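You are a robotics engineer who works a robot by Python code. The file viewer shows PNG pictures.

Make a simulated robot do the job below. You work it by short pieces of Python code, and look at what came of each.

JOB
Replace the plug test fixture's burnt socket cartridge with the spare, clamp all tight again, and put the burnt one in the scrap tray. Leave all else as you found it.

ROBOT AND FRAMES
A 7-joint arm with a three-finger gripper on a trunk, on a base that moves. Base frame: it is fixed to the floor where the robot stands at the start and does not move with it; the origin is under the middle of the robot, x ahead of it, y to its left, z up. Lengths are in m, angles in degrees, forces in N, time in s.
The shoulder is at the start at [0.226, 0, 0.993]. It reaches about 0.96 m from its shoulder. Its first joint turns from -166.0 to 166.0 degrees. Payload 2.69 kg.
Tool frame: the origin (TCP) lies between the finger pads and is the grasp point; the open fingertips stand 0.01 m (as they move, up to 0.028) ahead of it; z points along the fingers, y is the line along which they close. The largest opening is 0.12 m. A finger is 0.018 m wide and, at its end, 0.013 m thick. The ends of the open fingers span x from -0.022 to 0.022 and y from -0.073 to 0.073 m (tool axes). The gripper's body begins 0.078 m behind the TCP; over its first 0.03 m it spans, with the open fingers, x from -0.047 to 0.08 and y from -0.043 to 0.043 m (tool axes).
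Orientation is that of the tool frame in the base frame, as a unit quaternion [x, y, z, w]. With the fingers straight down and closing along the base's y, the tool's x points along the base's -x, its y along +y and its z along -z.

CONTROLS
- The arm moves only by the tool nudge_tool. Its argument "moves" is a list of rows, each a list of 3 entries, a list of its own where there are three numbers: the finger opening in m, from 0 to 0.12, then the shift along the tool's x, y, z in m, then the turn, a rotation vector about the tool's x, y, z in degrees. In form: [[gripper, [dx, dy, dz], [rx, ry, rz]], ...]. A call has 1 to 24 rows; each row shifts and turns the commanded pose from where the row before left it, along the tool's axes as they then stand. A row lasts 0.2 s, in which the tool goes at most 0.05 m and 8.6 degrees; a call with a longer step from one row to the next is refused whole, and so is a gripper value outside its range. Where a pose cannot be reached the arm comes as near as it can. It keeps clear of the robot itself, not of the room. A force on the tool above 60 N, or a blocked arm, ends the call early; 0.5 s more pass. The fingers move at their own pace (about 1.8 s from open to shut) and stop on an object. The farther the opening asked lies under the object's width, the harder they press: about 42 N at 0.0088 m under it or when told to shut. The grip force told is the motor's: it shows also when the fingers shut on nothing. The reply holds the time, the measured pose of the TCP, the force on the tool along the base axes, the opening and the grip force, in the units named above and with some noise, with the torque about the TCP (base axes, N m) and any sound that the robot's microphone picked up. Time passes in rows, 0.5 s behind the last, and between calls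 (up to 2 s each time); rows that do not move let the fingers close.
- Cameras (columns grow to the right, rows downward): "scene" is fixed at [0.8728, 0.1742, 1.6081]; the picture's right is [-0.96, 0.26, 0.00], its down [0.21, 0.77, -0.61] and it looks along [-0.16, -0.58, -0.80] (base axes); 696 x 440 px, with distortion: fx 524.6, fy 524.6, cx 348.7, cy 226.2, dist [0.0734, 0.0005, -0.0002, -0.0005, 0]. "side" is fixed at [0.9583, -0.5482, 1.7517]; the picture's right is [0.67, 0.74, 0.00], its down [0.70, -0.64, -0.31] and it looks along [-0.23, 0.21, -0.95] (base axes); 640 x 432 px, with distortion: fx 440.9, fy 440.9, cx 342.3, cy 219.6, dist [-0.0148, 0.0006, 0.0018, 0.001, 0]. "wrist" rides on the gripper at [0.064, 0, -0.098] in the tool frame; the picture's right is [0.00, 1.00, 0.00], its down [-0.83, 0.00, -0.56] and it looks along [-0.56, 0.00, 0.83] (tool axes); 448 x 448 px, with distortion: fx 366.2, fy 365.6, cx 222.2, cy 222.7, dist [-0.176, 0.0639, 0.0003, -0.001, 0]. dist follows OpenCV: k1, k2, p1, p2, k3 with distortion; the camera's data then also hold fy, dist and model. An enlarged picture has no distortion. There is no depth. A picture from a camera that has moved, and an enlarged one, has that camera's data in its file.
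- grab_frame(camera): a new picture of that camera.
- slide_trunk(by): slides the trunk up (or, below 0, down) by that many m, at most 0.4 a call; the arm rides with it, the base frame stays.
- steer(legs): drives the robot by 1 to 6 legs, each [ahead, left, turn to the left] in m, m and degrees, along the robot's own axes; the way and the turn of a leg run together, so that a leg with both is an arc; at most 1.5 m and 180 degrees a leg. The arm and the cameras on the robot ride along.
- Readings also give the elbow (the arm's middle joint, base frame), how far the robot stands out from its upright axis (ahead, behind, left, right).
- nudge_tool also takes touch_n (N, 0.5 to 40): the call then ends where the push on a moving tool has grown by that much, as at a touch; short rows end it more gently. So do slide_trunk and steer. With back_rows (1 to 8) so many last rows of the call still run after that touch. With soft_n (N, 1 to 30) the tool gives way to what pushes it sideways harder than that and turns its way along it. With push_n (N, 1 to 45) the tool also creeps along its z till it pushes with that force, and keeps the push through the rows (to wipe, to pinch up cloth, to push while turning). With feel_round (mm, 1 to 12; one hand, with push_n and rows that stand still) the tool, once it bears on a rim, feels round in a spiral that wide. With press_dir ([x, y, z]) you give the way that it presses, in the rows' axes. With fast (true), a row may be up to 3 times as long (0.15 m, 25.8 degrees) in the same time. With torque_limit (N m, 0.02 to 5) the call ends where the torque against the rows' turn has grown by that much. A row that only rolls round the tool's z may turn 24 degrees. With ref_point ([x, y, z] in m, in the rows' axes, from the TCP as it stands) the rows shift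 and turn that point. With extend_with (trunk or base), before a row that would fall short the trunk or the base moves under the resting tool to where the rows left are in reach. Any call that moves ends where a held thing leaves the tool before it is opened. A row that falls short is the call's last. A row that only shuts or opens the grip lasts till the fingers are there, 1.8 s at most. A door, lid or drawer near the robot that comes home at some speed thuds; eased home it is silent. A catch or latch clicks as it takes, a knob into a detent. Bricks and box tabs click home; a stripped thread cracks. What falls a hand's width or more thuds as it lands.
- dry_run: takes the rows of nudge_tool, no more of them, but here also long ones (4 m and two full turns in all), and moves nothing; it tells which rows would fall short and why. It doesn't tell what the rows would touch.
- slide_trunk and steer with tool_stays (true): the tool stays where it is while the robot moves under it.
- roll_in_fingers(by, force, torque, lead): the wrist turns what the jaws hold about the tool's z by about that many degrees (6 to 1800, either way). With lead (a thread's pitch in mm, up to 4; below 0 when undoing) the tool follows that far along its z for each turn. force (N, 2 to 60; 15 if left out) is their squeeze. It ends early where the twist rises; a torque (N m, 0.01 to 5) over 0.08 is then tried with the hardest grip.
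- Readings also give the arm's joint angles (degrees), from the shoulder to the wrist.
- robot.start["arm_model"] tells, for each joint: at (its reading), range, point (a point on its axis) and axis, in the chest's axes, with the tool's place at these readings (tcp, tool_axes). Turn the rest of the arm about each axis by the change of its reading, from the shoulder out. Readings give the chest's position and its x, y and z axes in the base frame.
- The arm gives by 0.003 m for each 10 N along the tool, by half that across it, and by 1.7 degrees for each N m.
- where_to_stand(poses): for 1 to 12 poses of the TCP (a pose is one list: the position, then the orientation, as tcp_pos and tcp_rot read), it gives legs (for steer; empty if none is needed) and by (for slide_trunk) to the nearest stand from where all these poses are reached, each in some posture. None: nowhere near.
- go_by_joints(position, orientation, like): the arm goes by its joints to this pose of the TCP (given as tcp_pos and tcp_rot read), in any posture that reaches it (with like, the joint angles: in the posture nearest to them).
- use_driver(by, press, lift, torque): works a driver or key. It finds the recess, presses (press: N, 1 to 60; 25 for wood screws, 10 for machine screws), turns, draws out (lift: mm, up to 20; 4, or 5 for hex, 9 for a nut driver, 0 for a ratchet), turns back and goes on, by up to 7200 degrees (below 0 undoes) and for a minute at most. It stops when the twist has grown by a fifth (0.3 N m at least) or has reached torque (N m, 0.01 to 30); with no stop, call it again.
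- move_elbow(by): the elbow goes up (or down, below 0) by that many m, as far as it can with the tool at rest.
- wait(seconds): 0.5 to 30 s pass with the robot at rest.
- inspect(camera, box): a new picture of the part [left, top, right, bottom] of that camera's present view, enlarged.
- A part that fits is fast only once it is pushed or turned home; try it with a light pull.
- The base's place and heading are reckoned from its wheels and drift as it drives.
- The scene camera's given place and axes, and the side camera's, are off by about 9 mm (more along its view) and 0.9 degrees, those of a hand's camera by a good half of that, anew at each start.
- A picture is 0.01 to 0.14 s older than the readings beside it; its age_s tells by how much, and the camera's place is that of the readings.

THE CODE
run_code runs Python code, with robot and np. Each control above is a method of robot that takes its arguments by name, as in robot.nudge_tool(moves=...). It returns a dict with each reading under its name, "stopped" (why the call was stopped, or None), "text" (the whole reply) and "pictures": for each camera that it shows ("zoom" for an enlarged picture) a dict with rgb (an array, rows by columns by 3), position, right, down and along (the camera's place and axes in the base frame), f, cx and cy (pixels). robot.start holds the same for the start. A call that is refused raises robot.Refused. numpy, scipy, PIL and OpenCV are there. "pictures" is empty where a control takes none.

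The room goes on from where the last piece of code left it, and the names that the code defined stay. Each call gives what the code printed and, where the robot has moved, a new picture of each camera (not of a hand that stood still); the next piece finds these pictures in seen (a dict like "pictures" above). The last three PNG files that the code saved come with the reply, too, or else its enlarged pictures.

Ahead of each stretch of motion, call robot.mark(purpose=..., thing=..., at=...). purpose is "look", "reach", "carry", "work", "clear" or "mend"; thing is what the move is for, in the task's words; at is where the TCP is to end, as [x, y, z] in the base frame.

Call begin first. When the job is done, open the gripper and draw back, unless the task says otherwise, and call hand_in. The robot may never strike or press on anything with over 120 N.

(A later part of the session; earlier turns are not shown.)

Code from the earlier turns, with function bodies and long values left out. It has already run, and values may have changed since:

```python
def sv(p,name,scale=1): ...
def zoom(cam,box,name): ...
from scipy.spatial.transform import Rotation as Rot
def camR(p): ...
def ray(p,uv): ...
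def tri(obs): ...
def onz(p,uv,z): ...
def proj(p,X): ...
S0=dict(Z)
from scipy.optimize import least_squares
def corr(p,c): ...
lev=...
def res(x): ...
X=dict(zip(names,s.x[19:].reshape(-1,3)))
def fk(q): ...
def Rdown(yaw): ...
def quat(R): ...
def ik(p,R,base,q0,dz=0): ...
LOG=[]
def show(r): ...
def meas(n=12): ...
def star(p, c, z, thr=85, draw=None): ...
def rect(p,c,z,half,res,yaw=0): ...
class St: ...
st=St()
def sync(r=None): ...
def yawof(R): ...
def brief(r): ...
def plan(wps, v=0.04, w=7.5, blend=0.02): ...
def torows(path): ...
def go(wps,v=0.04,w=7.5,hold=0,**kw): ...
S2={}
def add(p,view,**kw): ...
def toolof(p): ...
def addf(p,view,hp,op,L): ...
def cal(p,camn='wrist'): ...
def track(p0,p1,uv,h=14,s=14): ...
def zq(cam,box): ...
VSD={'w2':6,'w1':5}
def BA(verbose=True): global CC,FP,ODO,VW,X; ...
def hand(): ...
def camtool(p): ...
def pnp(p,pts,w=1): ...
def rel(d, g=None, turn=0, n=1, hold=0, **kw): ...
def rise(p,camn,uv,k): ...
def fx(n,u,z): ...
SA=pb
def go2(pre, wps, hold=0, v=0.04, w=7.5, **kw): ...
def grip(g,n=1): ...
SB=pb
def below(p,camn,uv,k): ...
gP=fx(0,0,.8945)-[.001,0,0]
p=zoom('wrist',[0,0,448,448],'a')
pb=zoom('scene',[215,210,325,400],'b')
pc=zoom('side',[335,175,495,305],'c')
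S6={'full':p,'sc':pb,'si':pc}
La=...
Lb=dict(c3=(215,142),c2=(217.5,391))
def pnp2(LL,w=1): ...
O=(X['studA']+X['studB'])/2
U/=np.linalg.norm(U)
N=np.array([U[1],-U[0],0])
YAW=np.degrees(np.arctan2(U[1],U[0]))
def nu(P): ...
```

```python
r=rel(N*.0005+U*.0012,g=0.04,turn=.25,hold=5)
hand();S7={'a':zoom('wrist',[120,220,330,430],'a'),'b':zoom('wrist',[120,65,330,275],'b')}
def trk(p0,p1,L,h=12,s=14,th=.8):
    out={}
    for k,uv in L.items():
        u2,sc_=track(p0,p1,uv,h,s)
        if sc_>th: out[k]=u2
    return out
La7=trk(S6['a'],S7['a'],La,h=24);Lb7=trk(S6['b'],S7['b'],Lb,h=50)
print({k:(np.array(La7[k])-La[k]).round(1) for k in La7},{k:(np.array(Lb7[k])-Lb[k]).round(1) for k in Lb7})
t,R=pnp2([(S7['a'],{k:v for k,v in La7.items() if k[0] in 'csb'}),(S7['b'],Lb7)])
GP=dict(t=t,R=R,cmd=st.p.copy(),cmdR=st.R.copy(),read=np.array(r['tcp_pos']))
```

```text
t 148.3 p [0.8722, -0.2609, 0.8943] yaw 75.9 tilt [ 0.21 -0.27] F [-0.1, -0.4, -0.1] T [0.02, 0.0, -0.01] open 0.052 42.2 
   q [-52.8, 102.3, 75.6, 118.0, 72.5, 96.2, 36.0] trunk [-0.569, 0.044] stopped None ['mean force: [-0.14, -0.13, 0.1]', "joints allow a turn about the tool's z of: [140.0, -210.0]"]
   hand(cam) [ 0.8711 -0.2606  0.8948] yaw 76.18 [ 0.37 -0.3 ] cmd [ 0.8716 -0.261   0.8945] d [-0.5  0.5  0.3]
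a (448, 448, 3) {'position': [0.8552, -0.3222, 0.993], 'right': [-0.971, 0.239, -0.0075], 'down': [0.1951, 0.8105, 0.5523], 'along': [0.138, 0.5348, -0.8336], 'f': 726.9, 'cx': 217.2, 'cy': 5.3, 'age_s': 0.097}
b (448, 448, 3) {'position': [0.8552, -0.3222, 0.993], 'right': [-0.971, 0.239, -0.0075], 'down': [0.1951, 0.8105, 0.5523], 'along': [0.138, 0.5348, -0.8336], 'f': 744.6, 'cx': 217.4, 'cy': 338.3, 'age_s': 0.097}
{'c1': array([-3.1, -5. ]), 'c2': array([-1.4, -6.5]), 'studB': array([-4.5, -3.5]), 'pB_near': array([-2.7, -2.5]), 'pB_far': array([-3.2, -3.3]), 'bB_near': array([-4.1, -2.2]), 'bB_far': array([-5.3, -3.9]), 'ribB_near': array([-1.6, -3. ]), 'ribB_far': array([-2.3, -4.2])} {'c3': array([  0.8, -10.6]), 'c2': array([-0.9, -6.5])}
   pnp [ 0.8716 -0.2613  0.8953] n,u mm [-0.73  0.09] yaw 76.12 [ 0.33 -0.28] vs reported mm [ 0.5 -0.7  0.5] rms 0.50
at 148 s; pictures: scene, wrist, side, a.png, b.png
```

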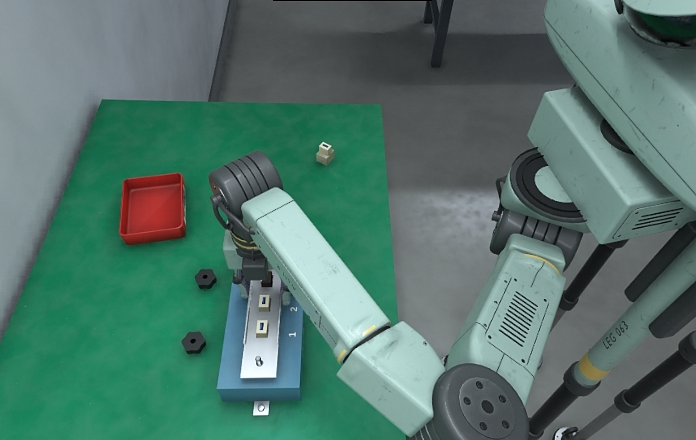

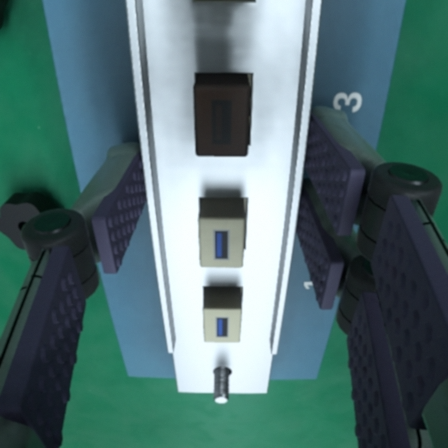

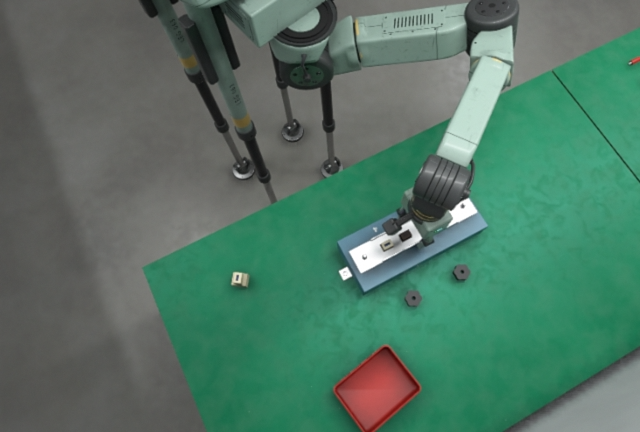

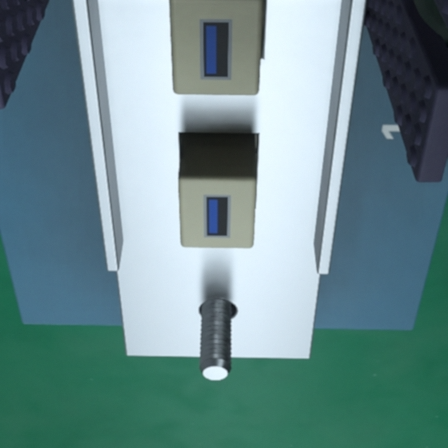

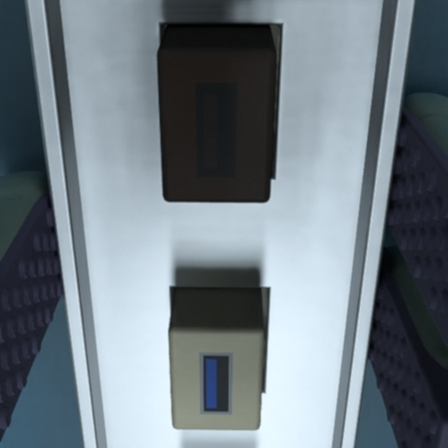

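```python
spotP=fx(-.135,0,.829)
robot.mark(purpose='carry',thing='clamp plate, to the table',at=spotP.tolist())
r=rel(N*.0004+[0,0,.036],n=8,touch_n=16)
hand();S8={'a':zoom('wrist',[120,220,330,430],'a'),'b':zoom('wrist',[120,65,330,275],'b')};pb=zoom('scene',[215,260,325,400],'c')
```

```text
t 150.3 p [0.8706, -0.2609, 0.9304] yaw 75.9 tilt [ 0.21 -0.27] F [0.3, -0.5, -1.9] T [-0.02, -0.03, -0.01] open 0.052 42.2 
   q [-52.6, 104.8, 71.9, 115.5, 68.8, 98.9, 36.7] trunk [-0.569, 0.044] stopped None ["joints allow a turn about the tool's z of: [140.0, -210.0]"]
   hand(cam) [ 0.87   -0.2616  0.9302] yaw 76.21 [ 0.27 -0.26] cmd [ 0.872  -0.2611  0.9305] d [-2.  -0.5 -0.3]
a (448, 448, 3) {'position': [0.8543, -0.3233, 1.0284], 'right': [-0.9712, 0.2384, -0.0056], 'down': [0.1958, 0.8102, 0.5525], 'along': [0.1363, 0.5355, -0.8335], 'f': 726.9, 'cx': 217.2, 'cy': 5.3, 'age_s': 0.089}
b (448, 448, 3) {'position': [0.8543, -0.3233, 1.0284], 'right': [-0.9712, 0.2384, -0.0056], 'down': [0.1958, 0.8102, 0.5525], 'along': [0.1363, 0.5355, -0.8335], 'f': 744.6, 'cx': 217.4, 'cy': 338.3, 'age_s': 0.089}
c (441, 696, 3) {'position': [0.8728, 0.1742, 1.6081], 'right': [-0.9645, 0.2641, 0.0], 'down': [0.2101, 0.767, -0.6063], 'along': [-0.1601, -0.5847, -0.7953], 'f': 1665.5, 'cx': 596.3, 'cy': -107.0, 'age_s': 0.102}
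at 150 s; pictures: scene, wrist, side, a.png, b.png, c.png
```

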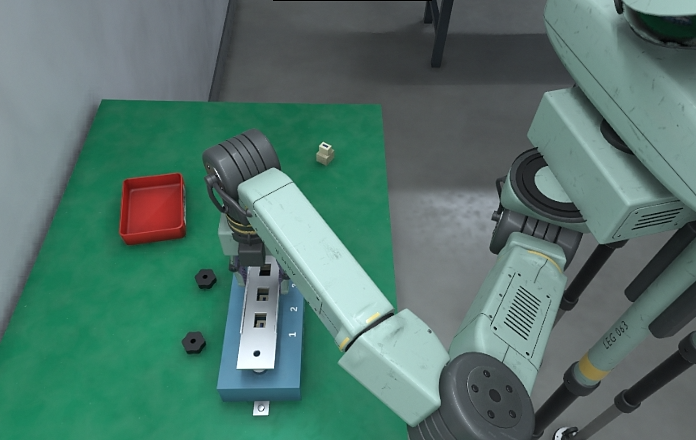

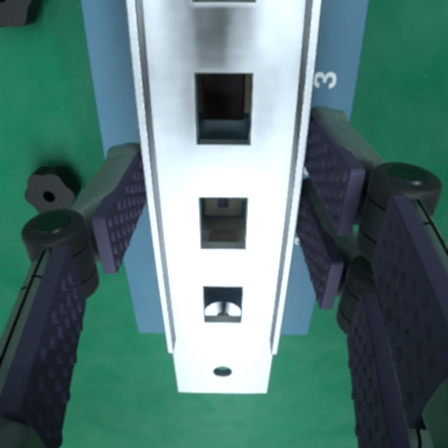

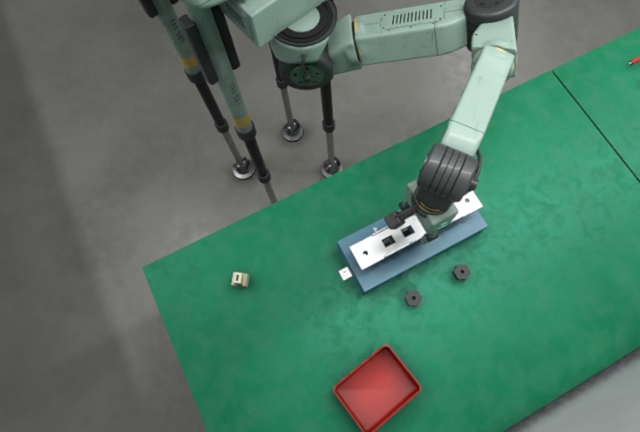

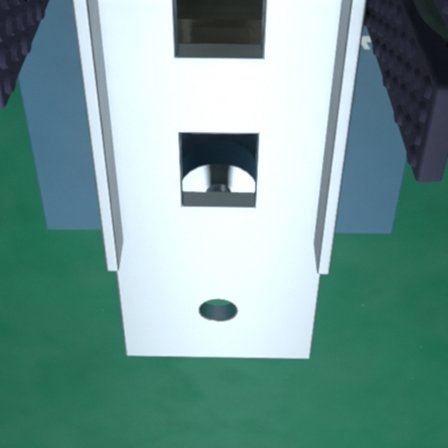

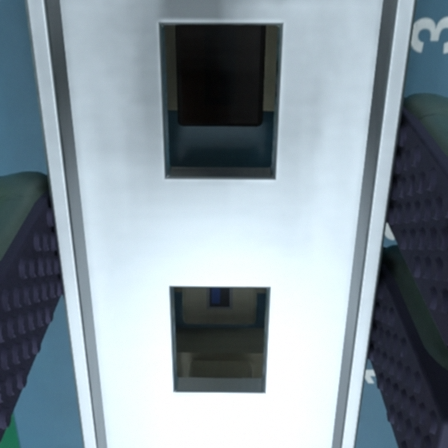

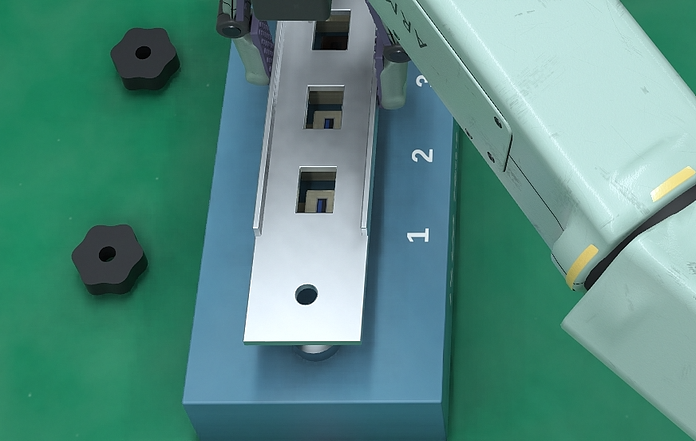

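```python
wps=[(fx(-.125,0,.932),st.R,.04,.035),(fx(-.135,0,.90),st.R,.04,.03),(spotP+[0,0,.007],st.R,.04,.03)]
d=robot.dry_run(moves=torows(plan(wps)))['text'];print(d)
if d.startswith('every'):
    r=go(wps);r=rel([0,0,-.012],n=8,touch_n=3);hand()
p=zoom('wrist',[120,220,330,430],'a');pb=zoom('scene',[215,210,325,400],'b');pc=zoom('side',[335,175,495,305],'c')
```

```text
every row is in reach
t 152.5 p [0.7416, -0.2286, 0.8348] yaw 75.9 tilt [ 0.21 -0.27] F [0.9, 0.0, -1.2] T [-0.05, -0.01, 0.01] open 0.052 41.7 
   q [-67.7, 97.2, 76.1, 144.4, 74.6, 91.9, 25.8] trunk [-0.569, 0.044] stopped None ["joints allow a turn about the tool's z of: [150.0, -150.0]"]
   err mm [ 0.2 -0.  -1.2] rows 9
t 154.2 p [0.7419, -0.2288, 0.8294] yaw 75.9 tilt [ 0.21 -0.27] F [-0.1, 0.2, -2.0] T [0.02, -0.01, 0.0] open 0.052 42.3 
   q [-67.8, 96.9, 76.8, 144.6, 75.3, 91.7, 25.9] trunk [-0.57, 0.043] stopped stopped in row 6: the force on the tool changed by as much as was asked; the commanded pose now lies on the row's line, as far along as the tool got ["joints allow a turn about the tool's z of: [150.0, -160.0]", "stopped in row 6: the force on the tool changed by as much as was asked; the commanded pose now lies on the row's line, as far along as the tool got"]
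   hand(cam) [ 0.7427 -0.228   0.8306] yaw 76.17 [ 0.03 -0.13] cmd [ 0.7419 -0.2288  0.8294] d [0.8 0.8 1.2]
a (448, 448, 3) {'position': [0.7274, -0.2899, 0.9287], 'right': [-0.9711, 0.239, -0.001], 'down': [0.1986, 0.8089, 0.5534], 'along': [0.1331, 0.5372, -0.8329], 'f': 726.9, 'cx': 217.2, 'cy': 5.3, 'age_s': 0.074}
b (441, 696, 3) {'position': [0.8728, 0.1742, 1.6081], 'right': [-0.9645, 0.2641, 0.0], 'down': [0.2101, 0.767, -0.6063], 'along': [-0.1601, -0.5847, -0.7953], 'f': 1225.1, 'cx': 530.7, 'cy': 37.8, 'age_s': 0.087}
c (435, 640, 3) {'position': [0.9583, -0.5482, 1.7517], 'right': [0.6719, 0.7407, 0.0], 'down': [0.7039, -0.6386, -0.311], 'along': [-0.2303, 0.2089, -0.9504], 'f': 1474.3, 'cx': 76.4, 'cy': 149.7, 'age_s': 0.1}
at 154 s; pictures: scene, wrist, side, a.png, b.png, c.png
```

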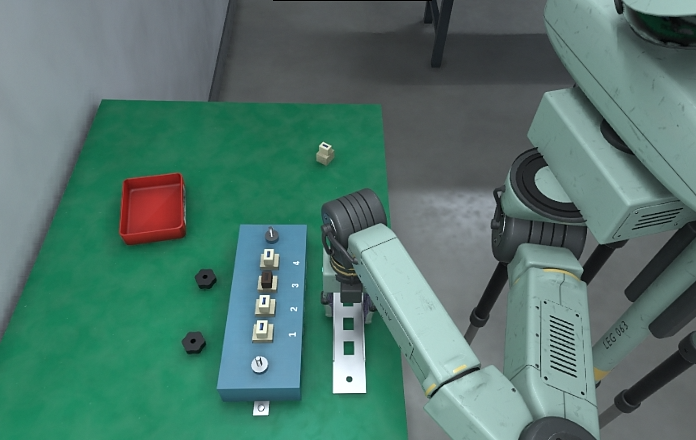

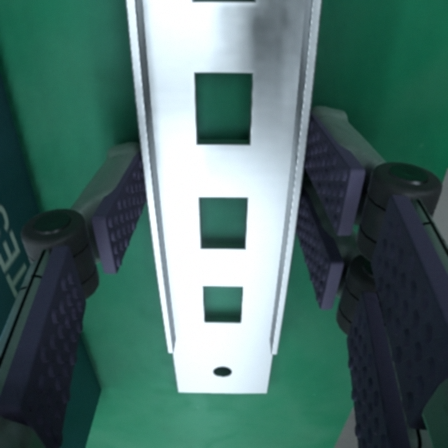

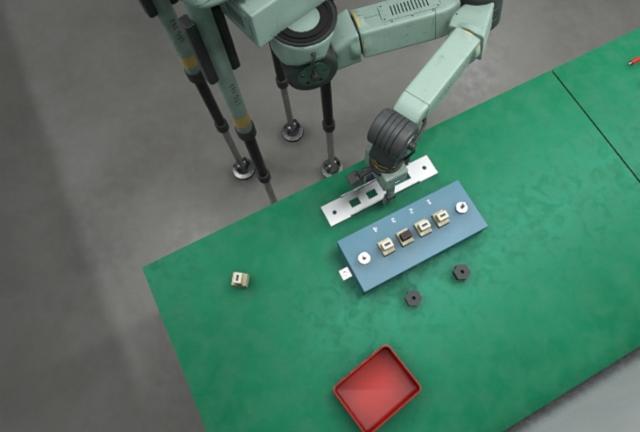

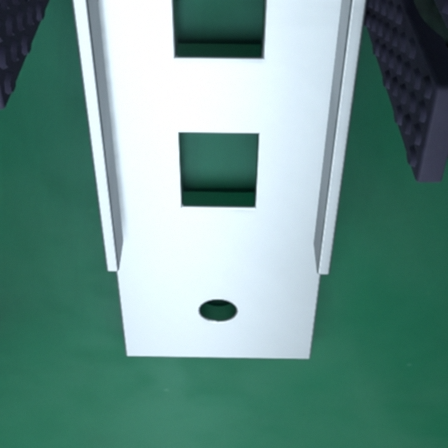

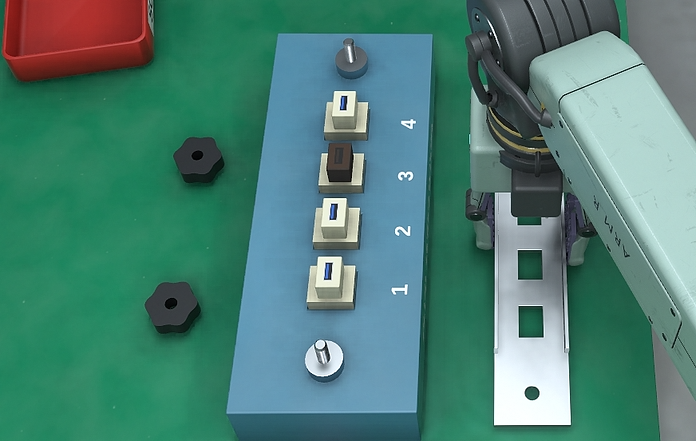

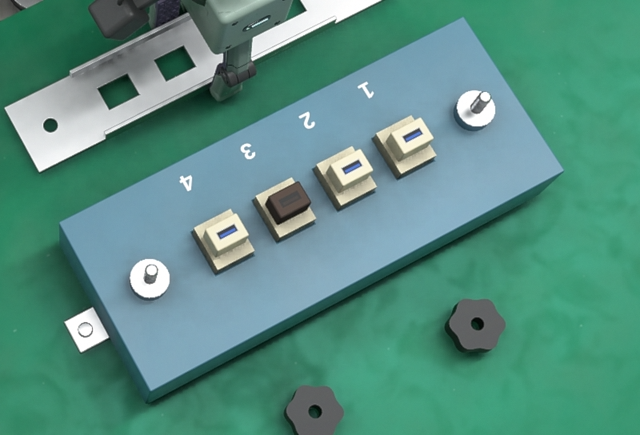

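```python
putP=(np.array(LOG[-1]['tcp_pos']),st.R.copy())
S9={'sc':pb,'si':pc}
S9['a']=zoom('scene',[235,245,305,320],'a');S9['b']=zoom('side',[370,200,440,270],'b')
```

```text
a (441, 696, 3) {'position': [0.8728, 0.1742, 1.6081], 'right': [-0.9645, 0.2641, 0.0], 'down': [0.2101, 0.767, -0.6063], 'along': [-0.1601, -0.5847, -0.7953], 'f': 3088.6, 'cx': 809.6, 'cy': -110.3, 'age_s': 0.087}
b (435, 640, 3) {'position': [0.9583, -0.5482, 1.7517], 'right': [0.6719, 0.7407, 0.0], 'down': [0.7039, -0.6386, -0.311], 'along': [-0.2303, 0.2089, -0.9504], 'f': 2740.2, 'cx': -69.8, 'cy': 121.9, 'age_s': 0.1}
at 154 s; pictures: a.png, b.png
```

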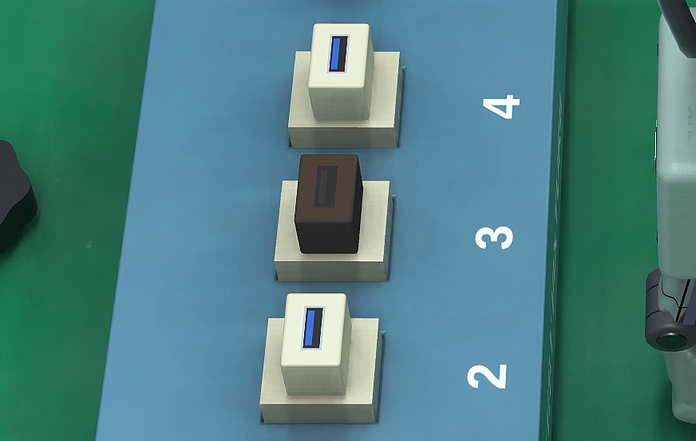

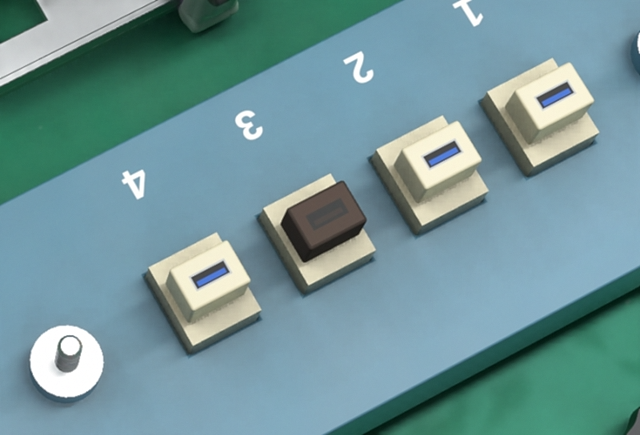

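```python
robot.mark(purpose='clear',thing='clamp plate',at=st.p.tolist())
grip(.064)
PL_rel=zoom('wrist',[120,220,330,430],'c')
gC=fx(0,-.0219,.895)
robot.mark(purpose='reach',thing='burnt socket cartridge',at=gC.tolist())
r=go([(fx(-.135,0,.89),st.R,.064,.035),(fx(-.10,-.005,.935),YAW,.034),(gC+[0,0,.035],YAW-.1,.034),(gC,YAW-.1,.034,.015)],hold=3)
hand();S10={'a':zoom('wrist',[110,230,328,448],'a'),'b':zoom('wrist',[100,60,350,310],'b')}
```

```text
t 155.0 p [0.7421, -0.2288, 0.8294] yaw 75.9 tilt [ 0.21 -0.27] F [-0.3, -0.6, 0.4] T [0.0, 0.01, 0.0] open 0.0636 0.1 
   q [-67.8, 96.9, 76.8, 144.6, 75.3, 91.7, 25.9] trunk [-0.57, 0.043] stopped None ['mean force: [0.03, 0.44, -0.85]', "joints allow a turn about the tool's z of: [150.0, -160.0]"]
c (448, 448, 3) {'position': [0.7275, -0.2899, 0.9287], 'right': [-0.9711, 0.239, -0.0011], 'down': [0.1985, 0.809, 0.5533], 'along': [0.1331, 0.5371, -0.833], 'f': 726.9, 'cx': 217.2, 'cy': 5.3, 'age_s': 0.104}
t 157.9 p [0.8676, -0.2839, 0.8959] yaw 75.9 tilt [-0.11 -0.23] F [-0.2, 0.2, -0.5] T [-0.03, -0.01, -0.03] open 0.0336 0.0 
   q [-49.8, 103.5, 76.2, 117.5, 71.4, 95.5, 33.4] trunk [-0.57, 0.043] stopped None ['mean force: [0.03, 0.23, 0.1]', "joints allow a turn about the tool's z of: [140.0, -210.0]"]
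   err mm [ 0.6 -1.1  0.9] rows 14
   hand(cam) [ 0.8682 -0.2829  0.8967] yaw 76.18 [-0.12 -0.13] cmd [ 0.867  -0.2828  0.895 ] d [ 1.2 -0.1  1.7]
a (448, 448, 3) {'position': [0.8531, -0.3448, 0.9949], 'right': [-0.9711, 0.2389, 0.0014], 'down': [0.1999, 0.8089, 0.553], 'along': [0.131, 0.5373, -0.8332], 'f': 691.6, 'cx': 230.0, 'cy': -13.9, 'age_s': 0.092}
b (448, 448, 3) {'position': [0.8531, -0.3448, 0.9949], 'right': [-0.9711, 0.2389, 0.0014], 'down': [0.1999, 0.8089, 0.553], 'along': [0.131, 0.5373, -0.8332], 'f': 620.6, 'cx': 218.2, 'cy': 293.7, 'age_s': 0.092}
at 158 s; pictures: scene, wrist, side, c.png, a.png, b.png
```

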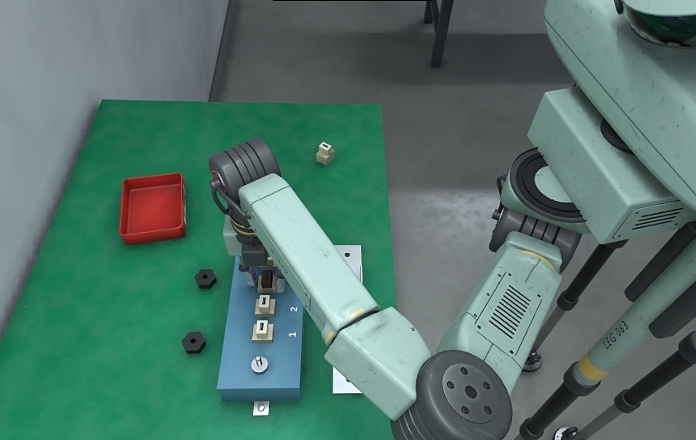

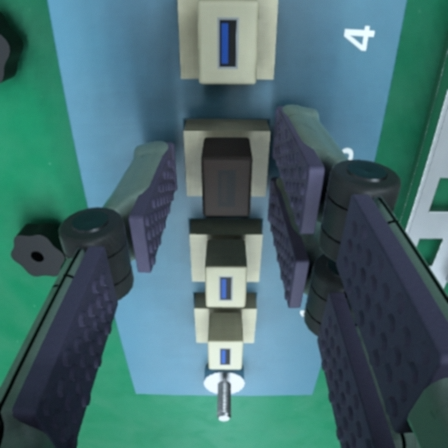

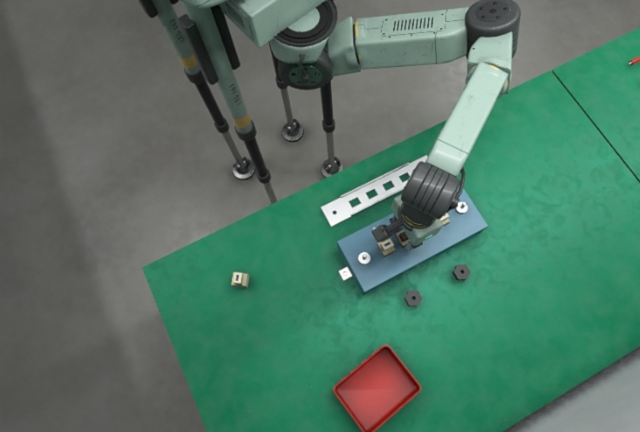

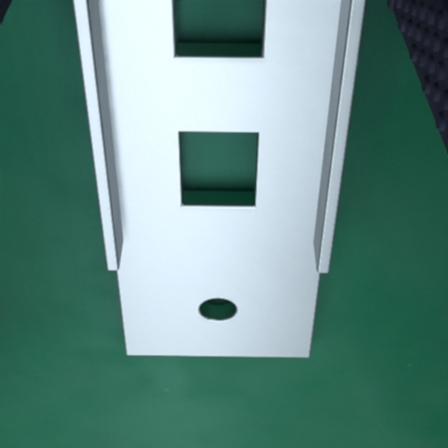

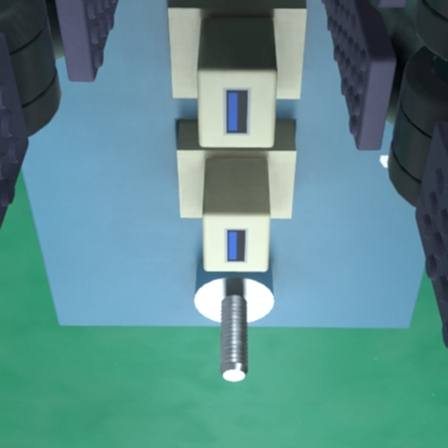

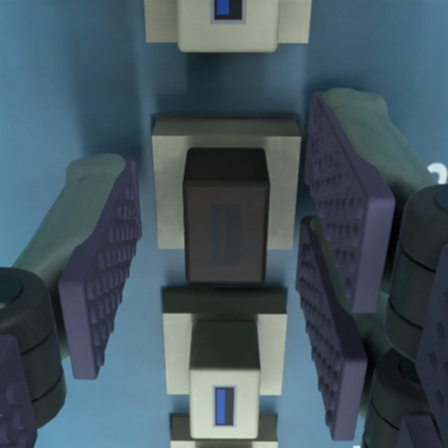

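```python
S10['full']=zq('wrist',[0,0,448,448]);S10['t']=zq('wrist',[120,0,330,210])
L10a=dict(c1=(236,245.5),c2=(237,111.5),studB=(233.5,375),bB_near=(409,328),bB_far=(58,325))
L10b=dict(c3=(226,236),c2=(225,407))
t,R=pnp2([(S10['a'],L10a),(S10['b'],L10b)]);d=R.T@(X['c3']-t);print('c3 in tool',d)
def wcam(p,t,R):
    q=camtool(p);q['position']=t+R@q['position'];q['right'],q['down'],q['along']=(R@camR(q)).T;return q
q=wcam(S10['b'],t,R)
print('shoulder',[nu(onz(q,uv,.865)) for uv in [(152,135),(301,137),(293,249),(158,249)]])
print('c4 pred',proj(wcam(S10['t'],t,R),X['c4']))
P10=(t,R)
r=rel(st.R@[d[0],d[1],0],g=0.008,turn=-.15,hold=5)
hand();S11={'a':zoom('wrist',[110,230,328,448],'a'),'b':zoom('wrist',[100,60,350,310],'b'),'t':zoom('wrist',[120,0,330,210],'c')}
```

```text
pnp [ 0.8679 -0.2832  0.8966] n,u mm [  1.06 -22.12] yaw 76.20 [-0.13 -0.09] vs reported mm [-0.3 -0.4 -0.2] rms 0.39
c3 in tool [-0.0003  0.0011  0.0132]
shoulder [array([ 14.92, -34.79, 865.  ]), array([-15.09, -34.54, 865.  ]), array([-15.26,  -8.73, 865.  ]), array([ 15.05,  -8.51, 865.  ])]
c4 pred [[229.1655 103.2624]]
t 159.2 p [0.8664, -0.2838, 0.8965] yaw 75.5 tilt [-0.11 -0.23] F [-0.1, 0.6, 0.1] T [-0.04, 0.0, 0.02] open 0.0159 33.1 
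   q [-49.9, 103.4, 76.1, 117.7, 71.4, 95.5, 33.8] trunk [-0.57, 0.043] stopped None ['mean force: [-0.19, -0.11, -0.35]', "joints allow a turn about the tool's z of: [140.0, -210.0]"]
   hand(cam) [ 0.8672 -0.2822  0.8968] yaw 75.53 [-0.09 -0.15] cmd [ 0.866  -0.2822  0.895 ] d [ 1.3 -0.   1.8]
a (448, 448, 3) {'position': [0.8514, -0.3439, 0.995], 'right': [-0.9683, 0.2498, 0.0008], 'down': [0.2086, 0.8068, 0.5527], 'along': [0.1374, 0.5354, -0.8334], 'f': 691.6, 'cx': 230.0, 'cy': -13.9, 'age_s': 0.087}
b (448, 448, 3) {'position': [0.8514, -0.3439, 0.995], 'right': [-0.9683, 0.2498, 0.0008], 'down': [0.2086, 0.8068, 0.5527], 'along': [0.1374, 0.5354, -0.8334], 'f': 620.6, 'cx': 218.2, 'cy': 293.7, 'age_s': 0.087}
c (448, 448, 3) {'position': [0.8514, -0.3439, 0.995], 'right': [-0.9683, 0.2498, 0.0008], 'down': [0.2086, 0.8068, 0.5527], 'along': [0.1374, 0.5354, -0.8334], 'f': 716.2, 'cx': 217.2, 'cy': 472.9, 'age_s': 0.087}
at 159 s; pictures: scene, wrist, side, a.png, b.png, c.png
```

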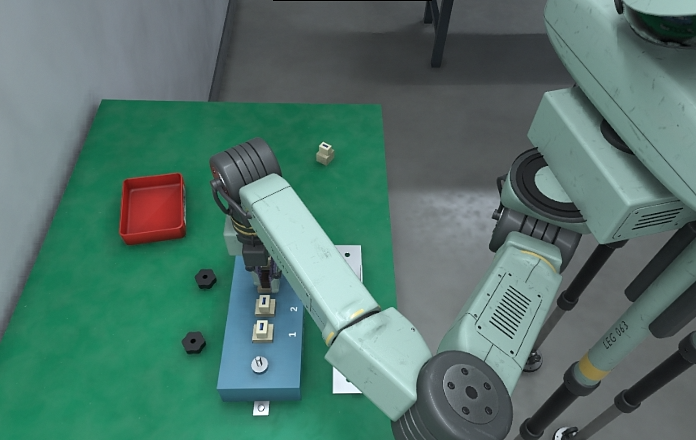

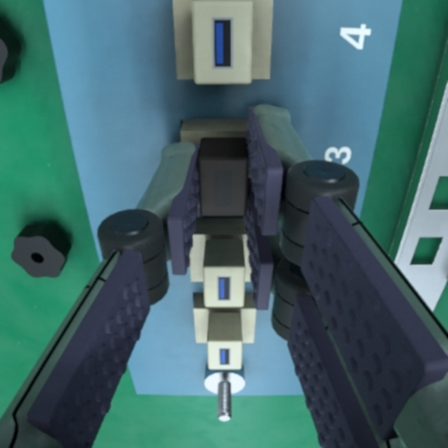

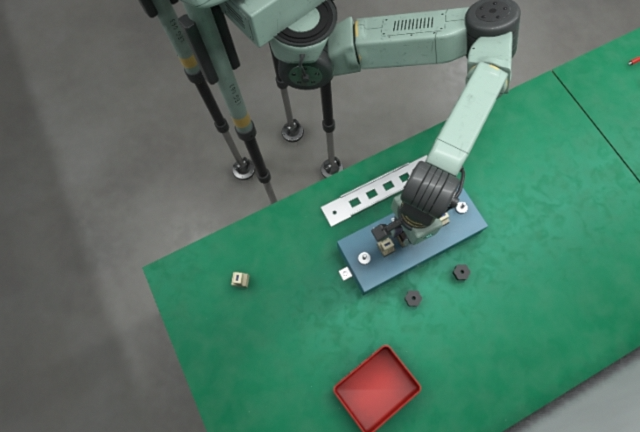

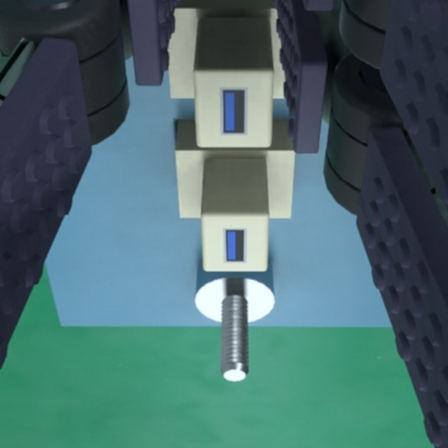

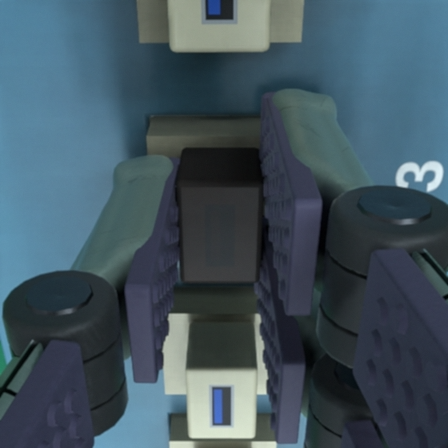

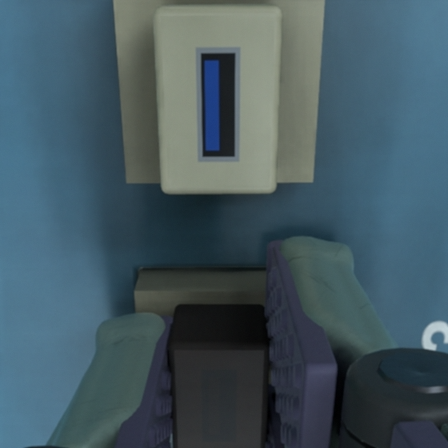

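```python
L11a=dict(c1=(235,245.5),c2=(233.5,111.5),studB=(234.5,374.5),bB_far=(60.5,325));L11t=dict(c4=(218.3,105.5))
t,R=pnp2([(S11['a'],L11a),(S11['t'],L11t)]);GC=dict(t=t,R=R,cmd=st.p.copy(),cmdR=st.R.copy(),read=np.array(LOG[-1]['tcp_pos']))
tray=np.array([1.043,-.523,.856])
robot.mark(purpose='carry',thing='burnt socket cartridge, to the scrap tray',at=tray.tolist())
r=rel([0,0,.016],n=4,touch_n=15)
if not r['stopped']:
    wps=[(st.p+[0,0,.035],st.R,.008,.025),([1.035,-.512,.945],100,.008),(tray+[0,0,.007],104,.008,.03)]
    d=robot.dry_run(moves=torows(plan(wps)))['text'];print(d)
    if d.startswith('every'): r=go(wps)
S12={'a':zoom('scene',[235,245,305,320],'a'),'b':zoom('side',[370,200,440,270],'b')}
```

```text
pnp [ 0.8668 -0.2833  0.897 ] n,u mm [ -0.01 -22.41] yaw 75.67 [-0.09 -0.13] vs reported mm [-0.4 -1.1  0.2] rms 0.35
t 160.4 p [0.8666, -0.2813, 0.912] yaw 75.5 tilt [0. 0.] F [1.1, 0.3, 0.4] T [0.01, 0.01, -0.02] open 0.0159 32.6 
   q [-49.8, 104.6, 74.5, 116.7, 69.8, 96.8, 34.1] trunk [-0.57, 0.043] stopped None ["joints allow a turn about the tool's z of: [140.0, -210.0]"]
every row is in reach
t 163.6 p [1.0414, -0.5211, 0.8628] yaw 103.6 tilt [-0.18  0.14] F [0.5, 0.3, -0.4] T [0.04, 0.03, -0.02] open 0.0159 32.6 
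   q [0.8, 102.6, 94.3, 55.7, 77.2, 93.8, 19.4] trunk [-0.57, 0.043] stopped None ["joints allow a turn about the tool's z of: [150.0, -190.0]"]
   err mm [-1.6  1.9 -0.2] rows 14
a (441, 696, 3) {'position': [0.8728, 0.1742, 1.6081], 'right': [-0.9645, 0.2641, 0.0], 'down': [0.2101, 0.767, -0.6063], 'along': [-0.1601, -0.5847, -0.7953], 'f': 3088.6, 'cx': 809.6, 'cy': -110.3, 'age_s': 0.082}
b (435, 640, 3) {'position': [0.9583, -0.5482, 1.7517], 'right': [0.6719, 0.7407, 0.0], 'down': [0.7039, -0.6386, -0.311], 'along': [-0.2303, 0.2089, -0.9504], 'f': 2740.2, 'cx': -69.8, 'cy': 121.9, 'age_s': 0.096}
at 164 s; pictures: scene, wrist, side, a.png, b.png
```

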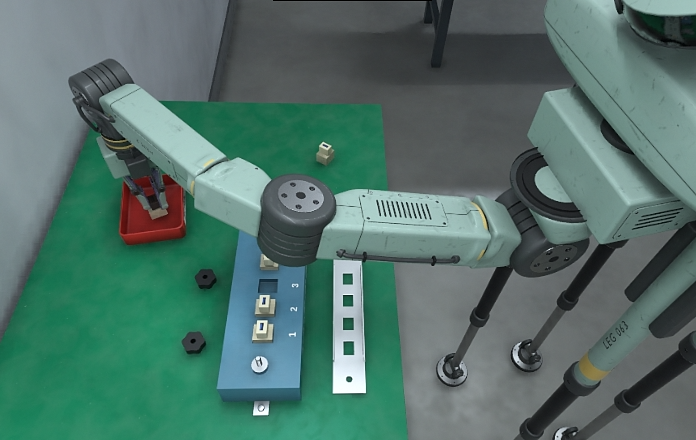

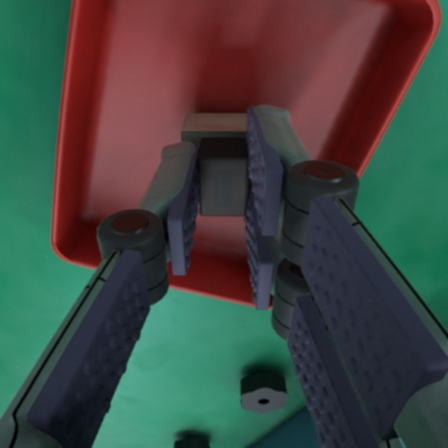

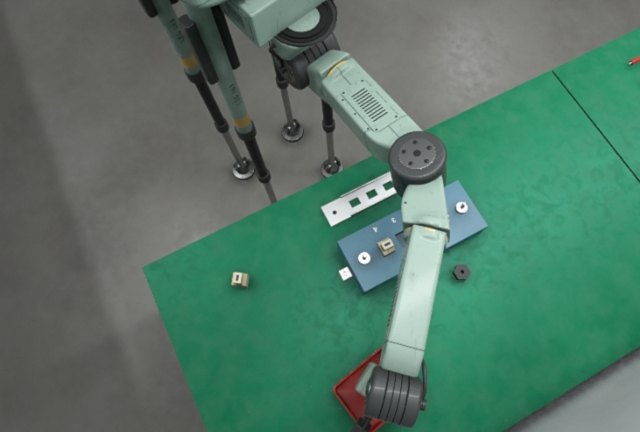

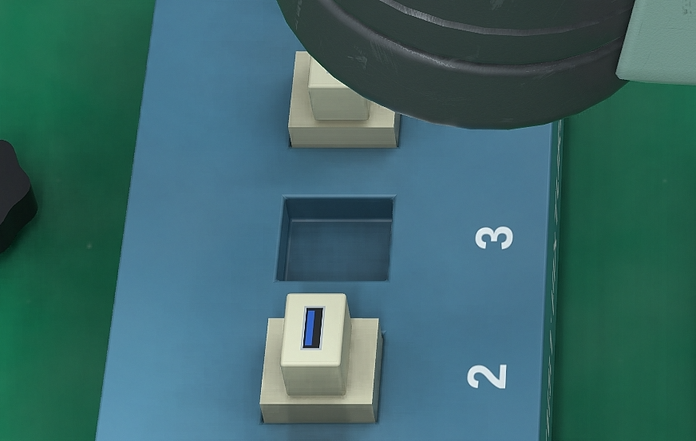

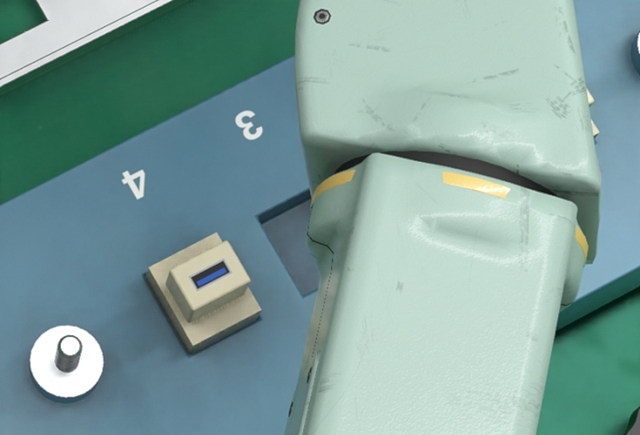

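```python
print('pocket',[nu(onz(cal(S12['a'],'scene'),uv,.8547)) for uv in [(283,196),(396,196),(389,282),(275,281)]])
r=rel([0,0,-.0135],n=9,touch_n=2.5)
assert r['stopped']
robot.mark(purpose='clear',thing='burnt socket cartridge',at=st.p.tolist())
grip(.034)
gS=np.array([*X['spare'][:2],.8525])
robot.mark(purpose='reach',thing='spare socket cartridge',at=gS.tolist())
wps=[(st.p+[0,0,.05],st.R,.034,.03),([1.0,-.53,.92],108,.034),(gS+[0,0,.05],132.5,.034,.045),(gS,132.5,.034,.018)]
d=robot.dry_run(moves=torows(plan(wps)))['text'];print(d)
if d.startswith('every'): r=go(wps,hold=3)
hand();S13={'b':zoom('wrist',[100,60,350,310],'b'),'s':zoom('scene',[295,115,355,175],'a'),'t':zoom('side',[325,335,430,432],'c')}
```

```text
pocket [array([ 15.84, -35.85, 854.7 ]), array([-16.14, -35.92, 854.7 ]), array([-16.01,  -7.95, 854.7 ]), array([ 15.66,  -8.23, 854.7 ])]
t 165.3 p [1.0426, -0.5237, 0.8561] yaw 103.6 tilt [-0.34  0.12] F [-0.6, 0.8, 0.8] T [0.02, 0.01, -0.02] open 0.0159 32.9 
   q [0.9, 102.1, 94.6, 55.7, 77.4, 93.3, 19.5] trunk [-0.57, 0.043] stopped stopped in row 6: the force on the tool changed by as much as was asked; the commanded pose now lies on the row's line, as far along as the tool got ["joints allow a turn about the tool's z of: [150.0, -190.0]", "stopped in row 6: the force on the tool changed by as much as was asked; the commanded pose now lies on the row's line, as far along as the tool got"]
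t 166.1 p [1.0426, -0.5238, 0.8561] yaw 103.6 tilt [-0.34  0.12] F [0.3, -0.2, 1.3] T [0.03, -0.03, -0.02] open 0.034 0.1 
   q [0.9, 102.1, 94.6, 55.7, 77.4, 93.3, 19.5] trunk [-0.57, 0.043] stopped None ['mean force: [0.01, -0.16, 0.08]', "joints allow a turn about the tool's z of: [150.0, -190.0]"]
every row is in reach
t 169.8 p [0.6954, -0.5968, 0.8511] yaw 132.7 tilt [0.35 0.22] F [0.2, 0.5, 1.0] T [-0.01, -0.02, 0.0] open 0.034 0.0 
   q [2.9, 106.5, 87.3, 110.7, 73.8, 86.9, -66.5] trunk [-0.57, 0.043] stopped None ['mean force: [-0.15, 0.07, 0.07]', "joints allow a turn about the tool's z of: [240.0, -110.0]"]
   err mm [ 0.4 -2.7 -1.4] rows 18
   hand(cam) [ 0.6959 -0.5957  0.8514] yaw 132.92 [0.24 0.06] cmd [ 0.695  -0.5941  0.8525] d [ 0.9 -1.6 -1.1]
b (448, 448, 3) {'position': [0.7391, -0.6427, 0.9495], 'right': [-0.7323, -0.6809, -0.0037], 'down': [-0.5686, 0.6085, 0.5535], 'along': [-0.3746, 0.4074, -0.8329], 'f': 620.6, 'cx': 218.2, 'cy': 293.7, 'age_s': 0.078}
a (441, 696, 3) {'position': [0.8728, 0.1742, 1.6081], 'right': [-0.9645, 0.2641, 0.0], 'down': [0.2101, 0.767, -0.6063], 'along': [-0.1601, -0.5847, -0.7953], 'f': 3869.0, 'cx': 522.4, 'cy': 817.4, 'age_s': 0.091}
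c (435, 640, 3) {'position': [0.9583, -0.5482, 1.7517], 'right': [0.6719, 0.7407, 0.0], 'down': [0.7039, -0.6386, -0.311], 'along': [-0.2303, 0.2089, -0.9504], 'f': 1972.4, 'cx': 162.7, 'cy': -516.1, 'age_s': 0.071}
at 170 s; pictures: scene, wrist, side, b.png, a.png, c.png
```

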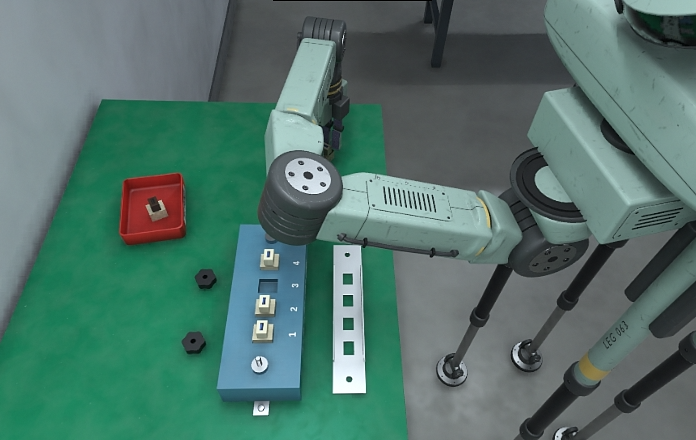

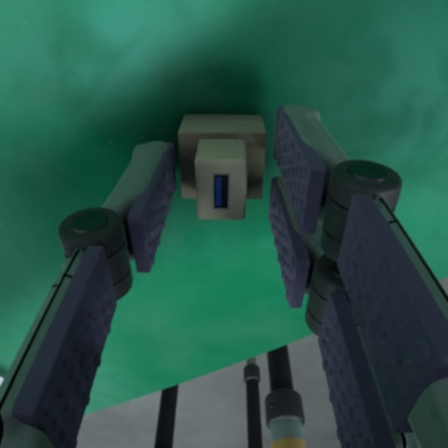

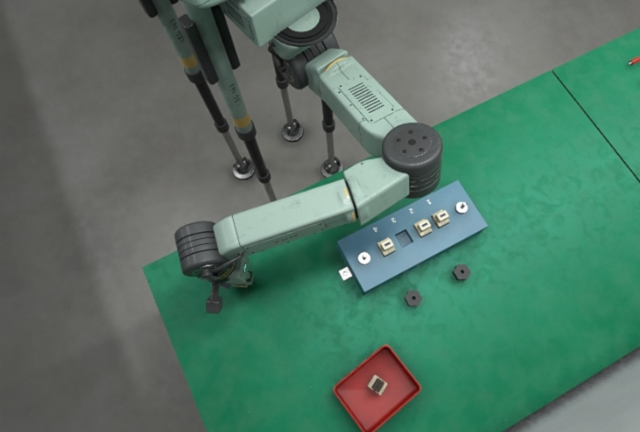

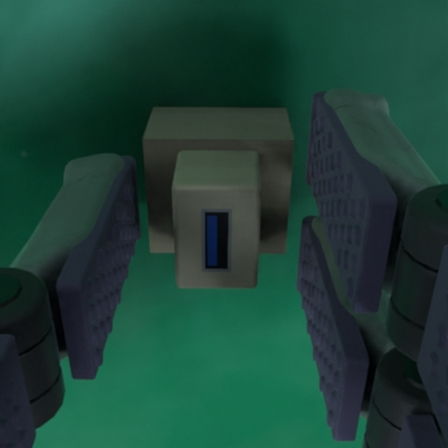

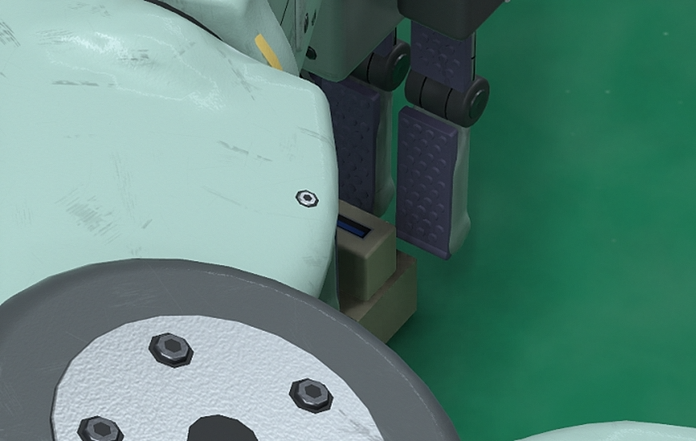

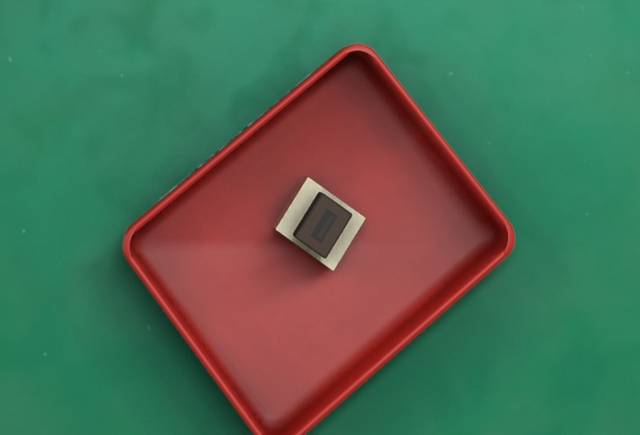

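```python
def cartfit(p,L):
    q=camtool(p);M={'s1':(.013,-.0151,.0183),'s2':(.013,.0151,.0183),'s3':(-.013,.0151,.0183),'s4':(-.013,-.0151,.0183),'b1':(.013,-.0151,.0391),'b2':(.013,.0151,.0391),'c':(0,0,0)}
    P=np.array([M[k] for k in L]);UV=np.array(list(L.values()),float)
    f=lambda x:np.r_[(proj(q,Rot.from_rotvec(x[3:]).apply(P)+x[:3])-UV).ravel(),x[3:5]/.005]
    s=least_squares(f,[0,0,.013,0,0,0],x_scale=.001);print('cart in tool',s.x[:3],np.degrees(s.x[3:]),s.cost);return s.x
cartfit(S10['b'],dict(s1=(152,135),s2=(301,137),s3=(293,249),s4=(158,249),c=(226,236)))
x=cartfit(S13['b'],dict(s1=(143,139),s2=(293,139),s3=(287,252),s4=(150,252),b1=(151,108),b2=(288,108),c=(217,240.5)))
r=rel(st.R@[x[0],x[1],0],g=0.008,hold=5)
hand();S14={'b':zoom('wrist',[100,60,350,310],'b'),'t':zoom('wrist',[160,100,290,230],'c')}
```

```text
cart in tool [-0.0006  0.0011  0.0134] [ 0.0159 -0.0725  0.3534] 0.9651746114387452
cart in tool [-0.0005 -0.0005  0.0115] [-0.0735 -0.0716 -0.0124] 5.944030267376271
t 171.8 p [0.6953, -0.5968, 0.8513] yaw 132.7 tilt [0.35 0.22] F [-1.0, 0.0, -0.4] T [-0.03, -0.01, 0.01] open 0.0159 34.2 
   q [2.8, 106.5, 87.3, 110.7, 73.8, 86.9, -66.5] trunk [-0.57, 0.043] stopped None ['mean force: [0.37, -0.32, 0.04]', "joints allow a turn about the tool's z of: [240.0, -110.0]"]
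   hand(cam) [ 0.6959 -0.5956  0.8515] yaw 132.91 [0.23 0.05] cmd [ 0.6951 -0.5934  0.8525] d [ 0.8 -2.3 -1. ]
b (448, 448, 3) {'position': [0.7391, -0.6426, 0.9496], 'right': [-0.7324, -0.6809, -0.0034], 'down': [-0.5685, 0.6086, 0.5535], 'along': [-0.3747, 0.4073, -0.8329], 'f': 620.6, 'cx': 218.2, 'cy': 293.7, 'age_s': 0.104}
c (448, 448, 3) {'position': [0.7391, -0.6426, 0.9496], 'right': [-0.7324, -0.6809, -0.0034], 'down': [-0.5685, 0.6086, 0.5535], 'along': [-0.3747, 0.4073, -0.8329], 'f': 1227.9, 'cx': 214.0, 'cy': 423.1, 'age_s': 0.104}
at 172 s; pictures: scene, wrist, side, b.png, c.png
```

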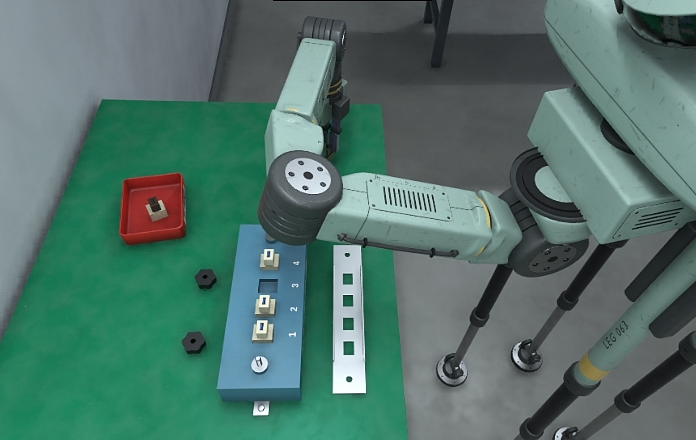

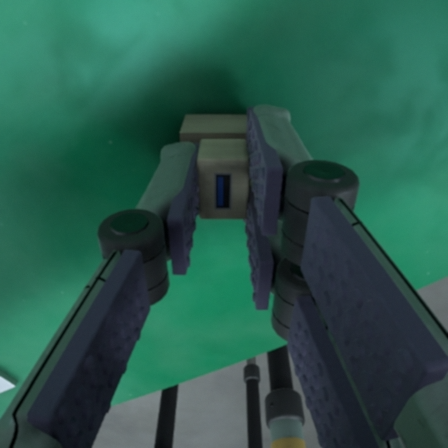

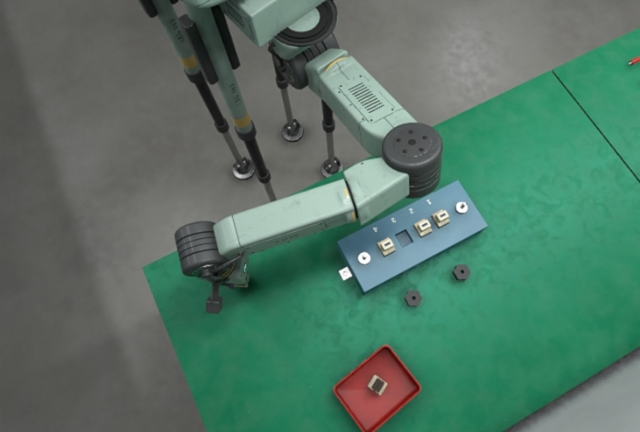

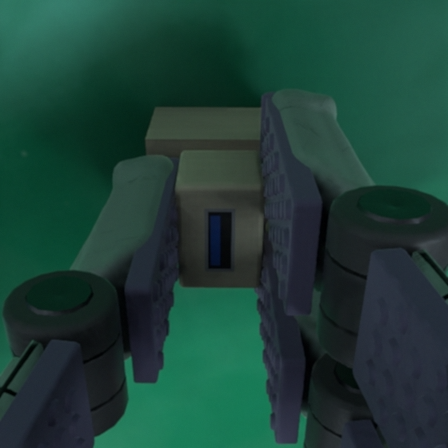

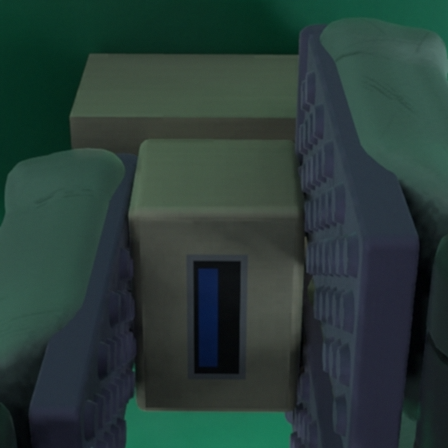

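```python
seat=fx(-.0001,-.0225,.895)
robot.mark(purpose='carry',thing='spare socket cartridge, into pocket 3',at=seat.tolist())
c=seat-N*.0008
wps=[(st.p+[0,0,.03],st.R,.008,.025),(fx(-.06,-.24,.955),113,.008),(c+[0,0,.06],YAW,.008),(c+[0,0,.0135],YAW-.1,.008,.016)]
d=robot.dry_run(moves=torows(plan(wps)))['text'];print(d)
if d.startswith('every'): r=go(wps,hold=3)
hand();S15={'a':zoom('wrist',[110,230,328,448],'a'),'b':zoom('wrist',[100,60,350,310],'b'),'t':zoom('wrist',[120,0,330,210],'c')}
```

```text
every row is in reach
t 175.7 p [0.865, -0.2832, 0.907] yaw 76.4 tilt [0.09 0.07] F [-0.3, -0.1, -0.2] T [0.0, -0.02, 0.0] open 0.0159 33.9 
   q [-49.3, 102.7, 74.0, 117.4, 71.4, 98.0, 32.1] trunk [-0.57, 0.043] stopped None ['mean force: [-0.01, 0.04, -0.01]', "joints allow a turn about the tool's z of: [140.0, -210.0]"]
   err mm [-1.  -0.1 -1.5] rows 19
   hand(cam) [ 0.8645 -0.2844  0.9093] yaw 76.60 [0.06 0.14] cmd [ 0.866  -0.2831  0.9085] d [-1.4 -1.3  0.8]
a (448, 448, 3) {'position': [0.8496, -0.3469, 1.0071], 'right': [-0.9728, 0.2317, -0.0005], 'down': [0.1921, 0.8077, 0.5574], 'along': [0.1295, 0.5422, -0.8303], 'f': 691.6, 'cx': 230.0, 'cy': -13.9, 'age_s': 0.088}
b (448, 448, 3) {'position': [0.8496, -0.3469, 1.0071], 'right': [-0.9728, 0.2317, -0.0005], 'down': [0.1921, 0.8077, 0.5574], 'along': [0.1295, 0.5422, -0.8303], 'f': 620.6, 'cx': 218.2, 'cy': 293.7, 'age_s': 0.088}
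c (448, 448, 3) {'position': [0.8496, -0.3469, 1.0071], 'right': [-0.9728, 0.2317, -0.0005], 'down': [0.1921, 0.8077, 0.5574], 'along': [0.1295, 0.5422, -0.8303], 'f': 716.2, 'cx': 217.2, 'cy': 472.9, 'age_s': 0.088}
at 176 s; pictures: scene, wrist, side, a.png, b.png, c.png
```

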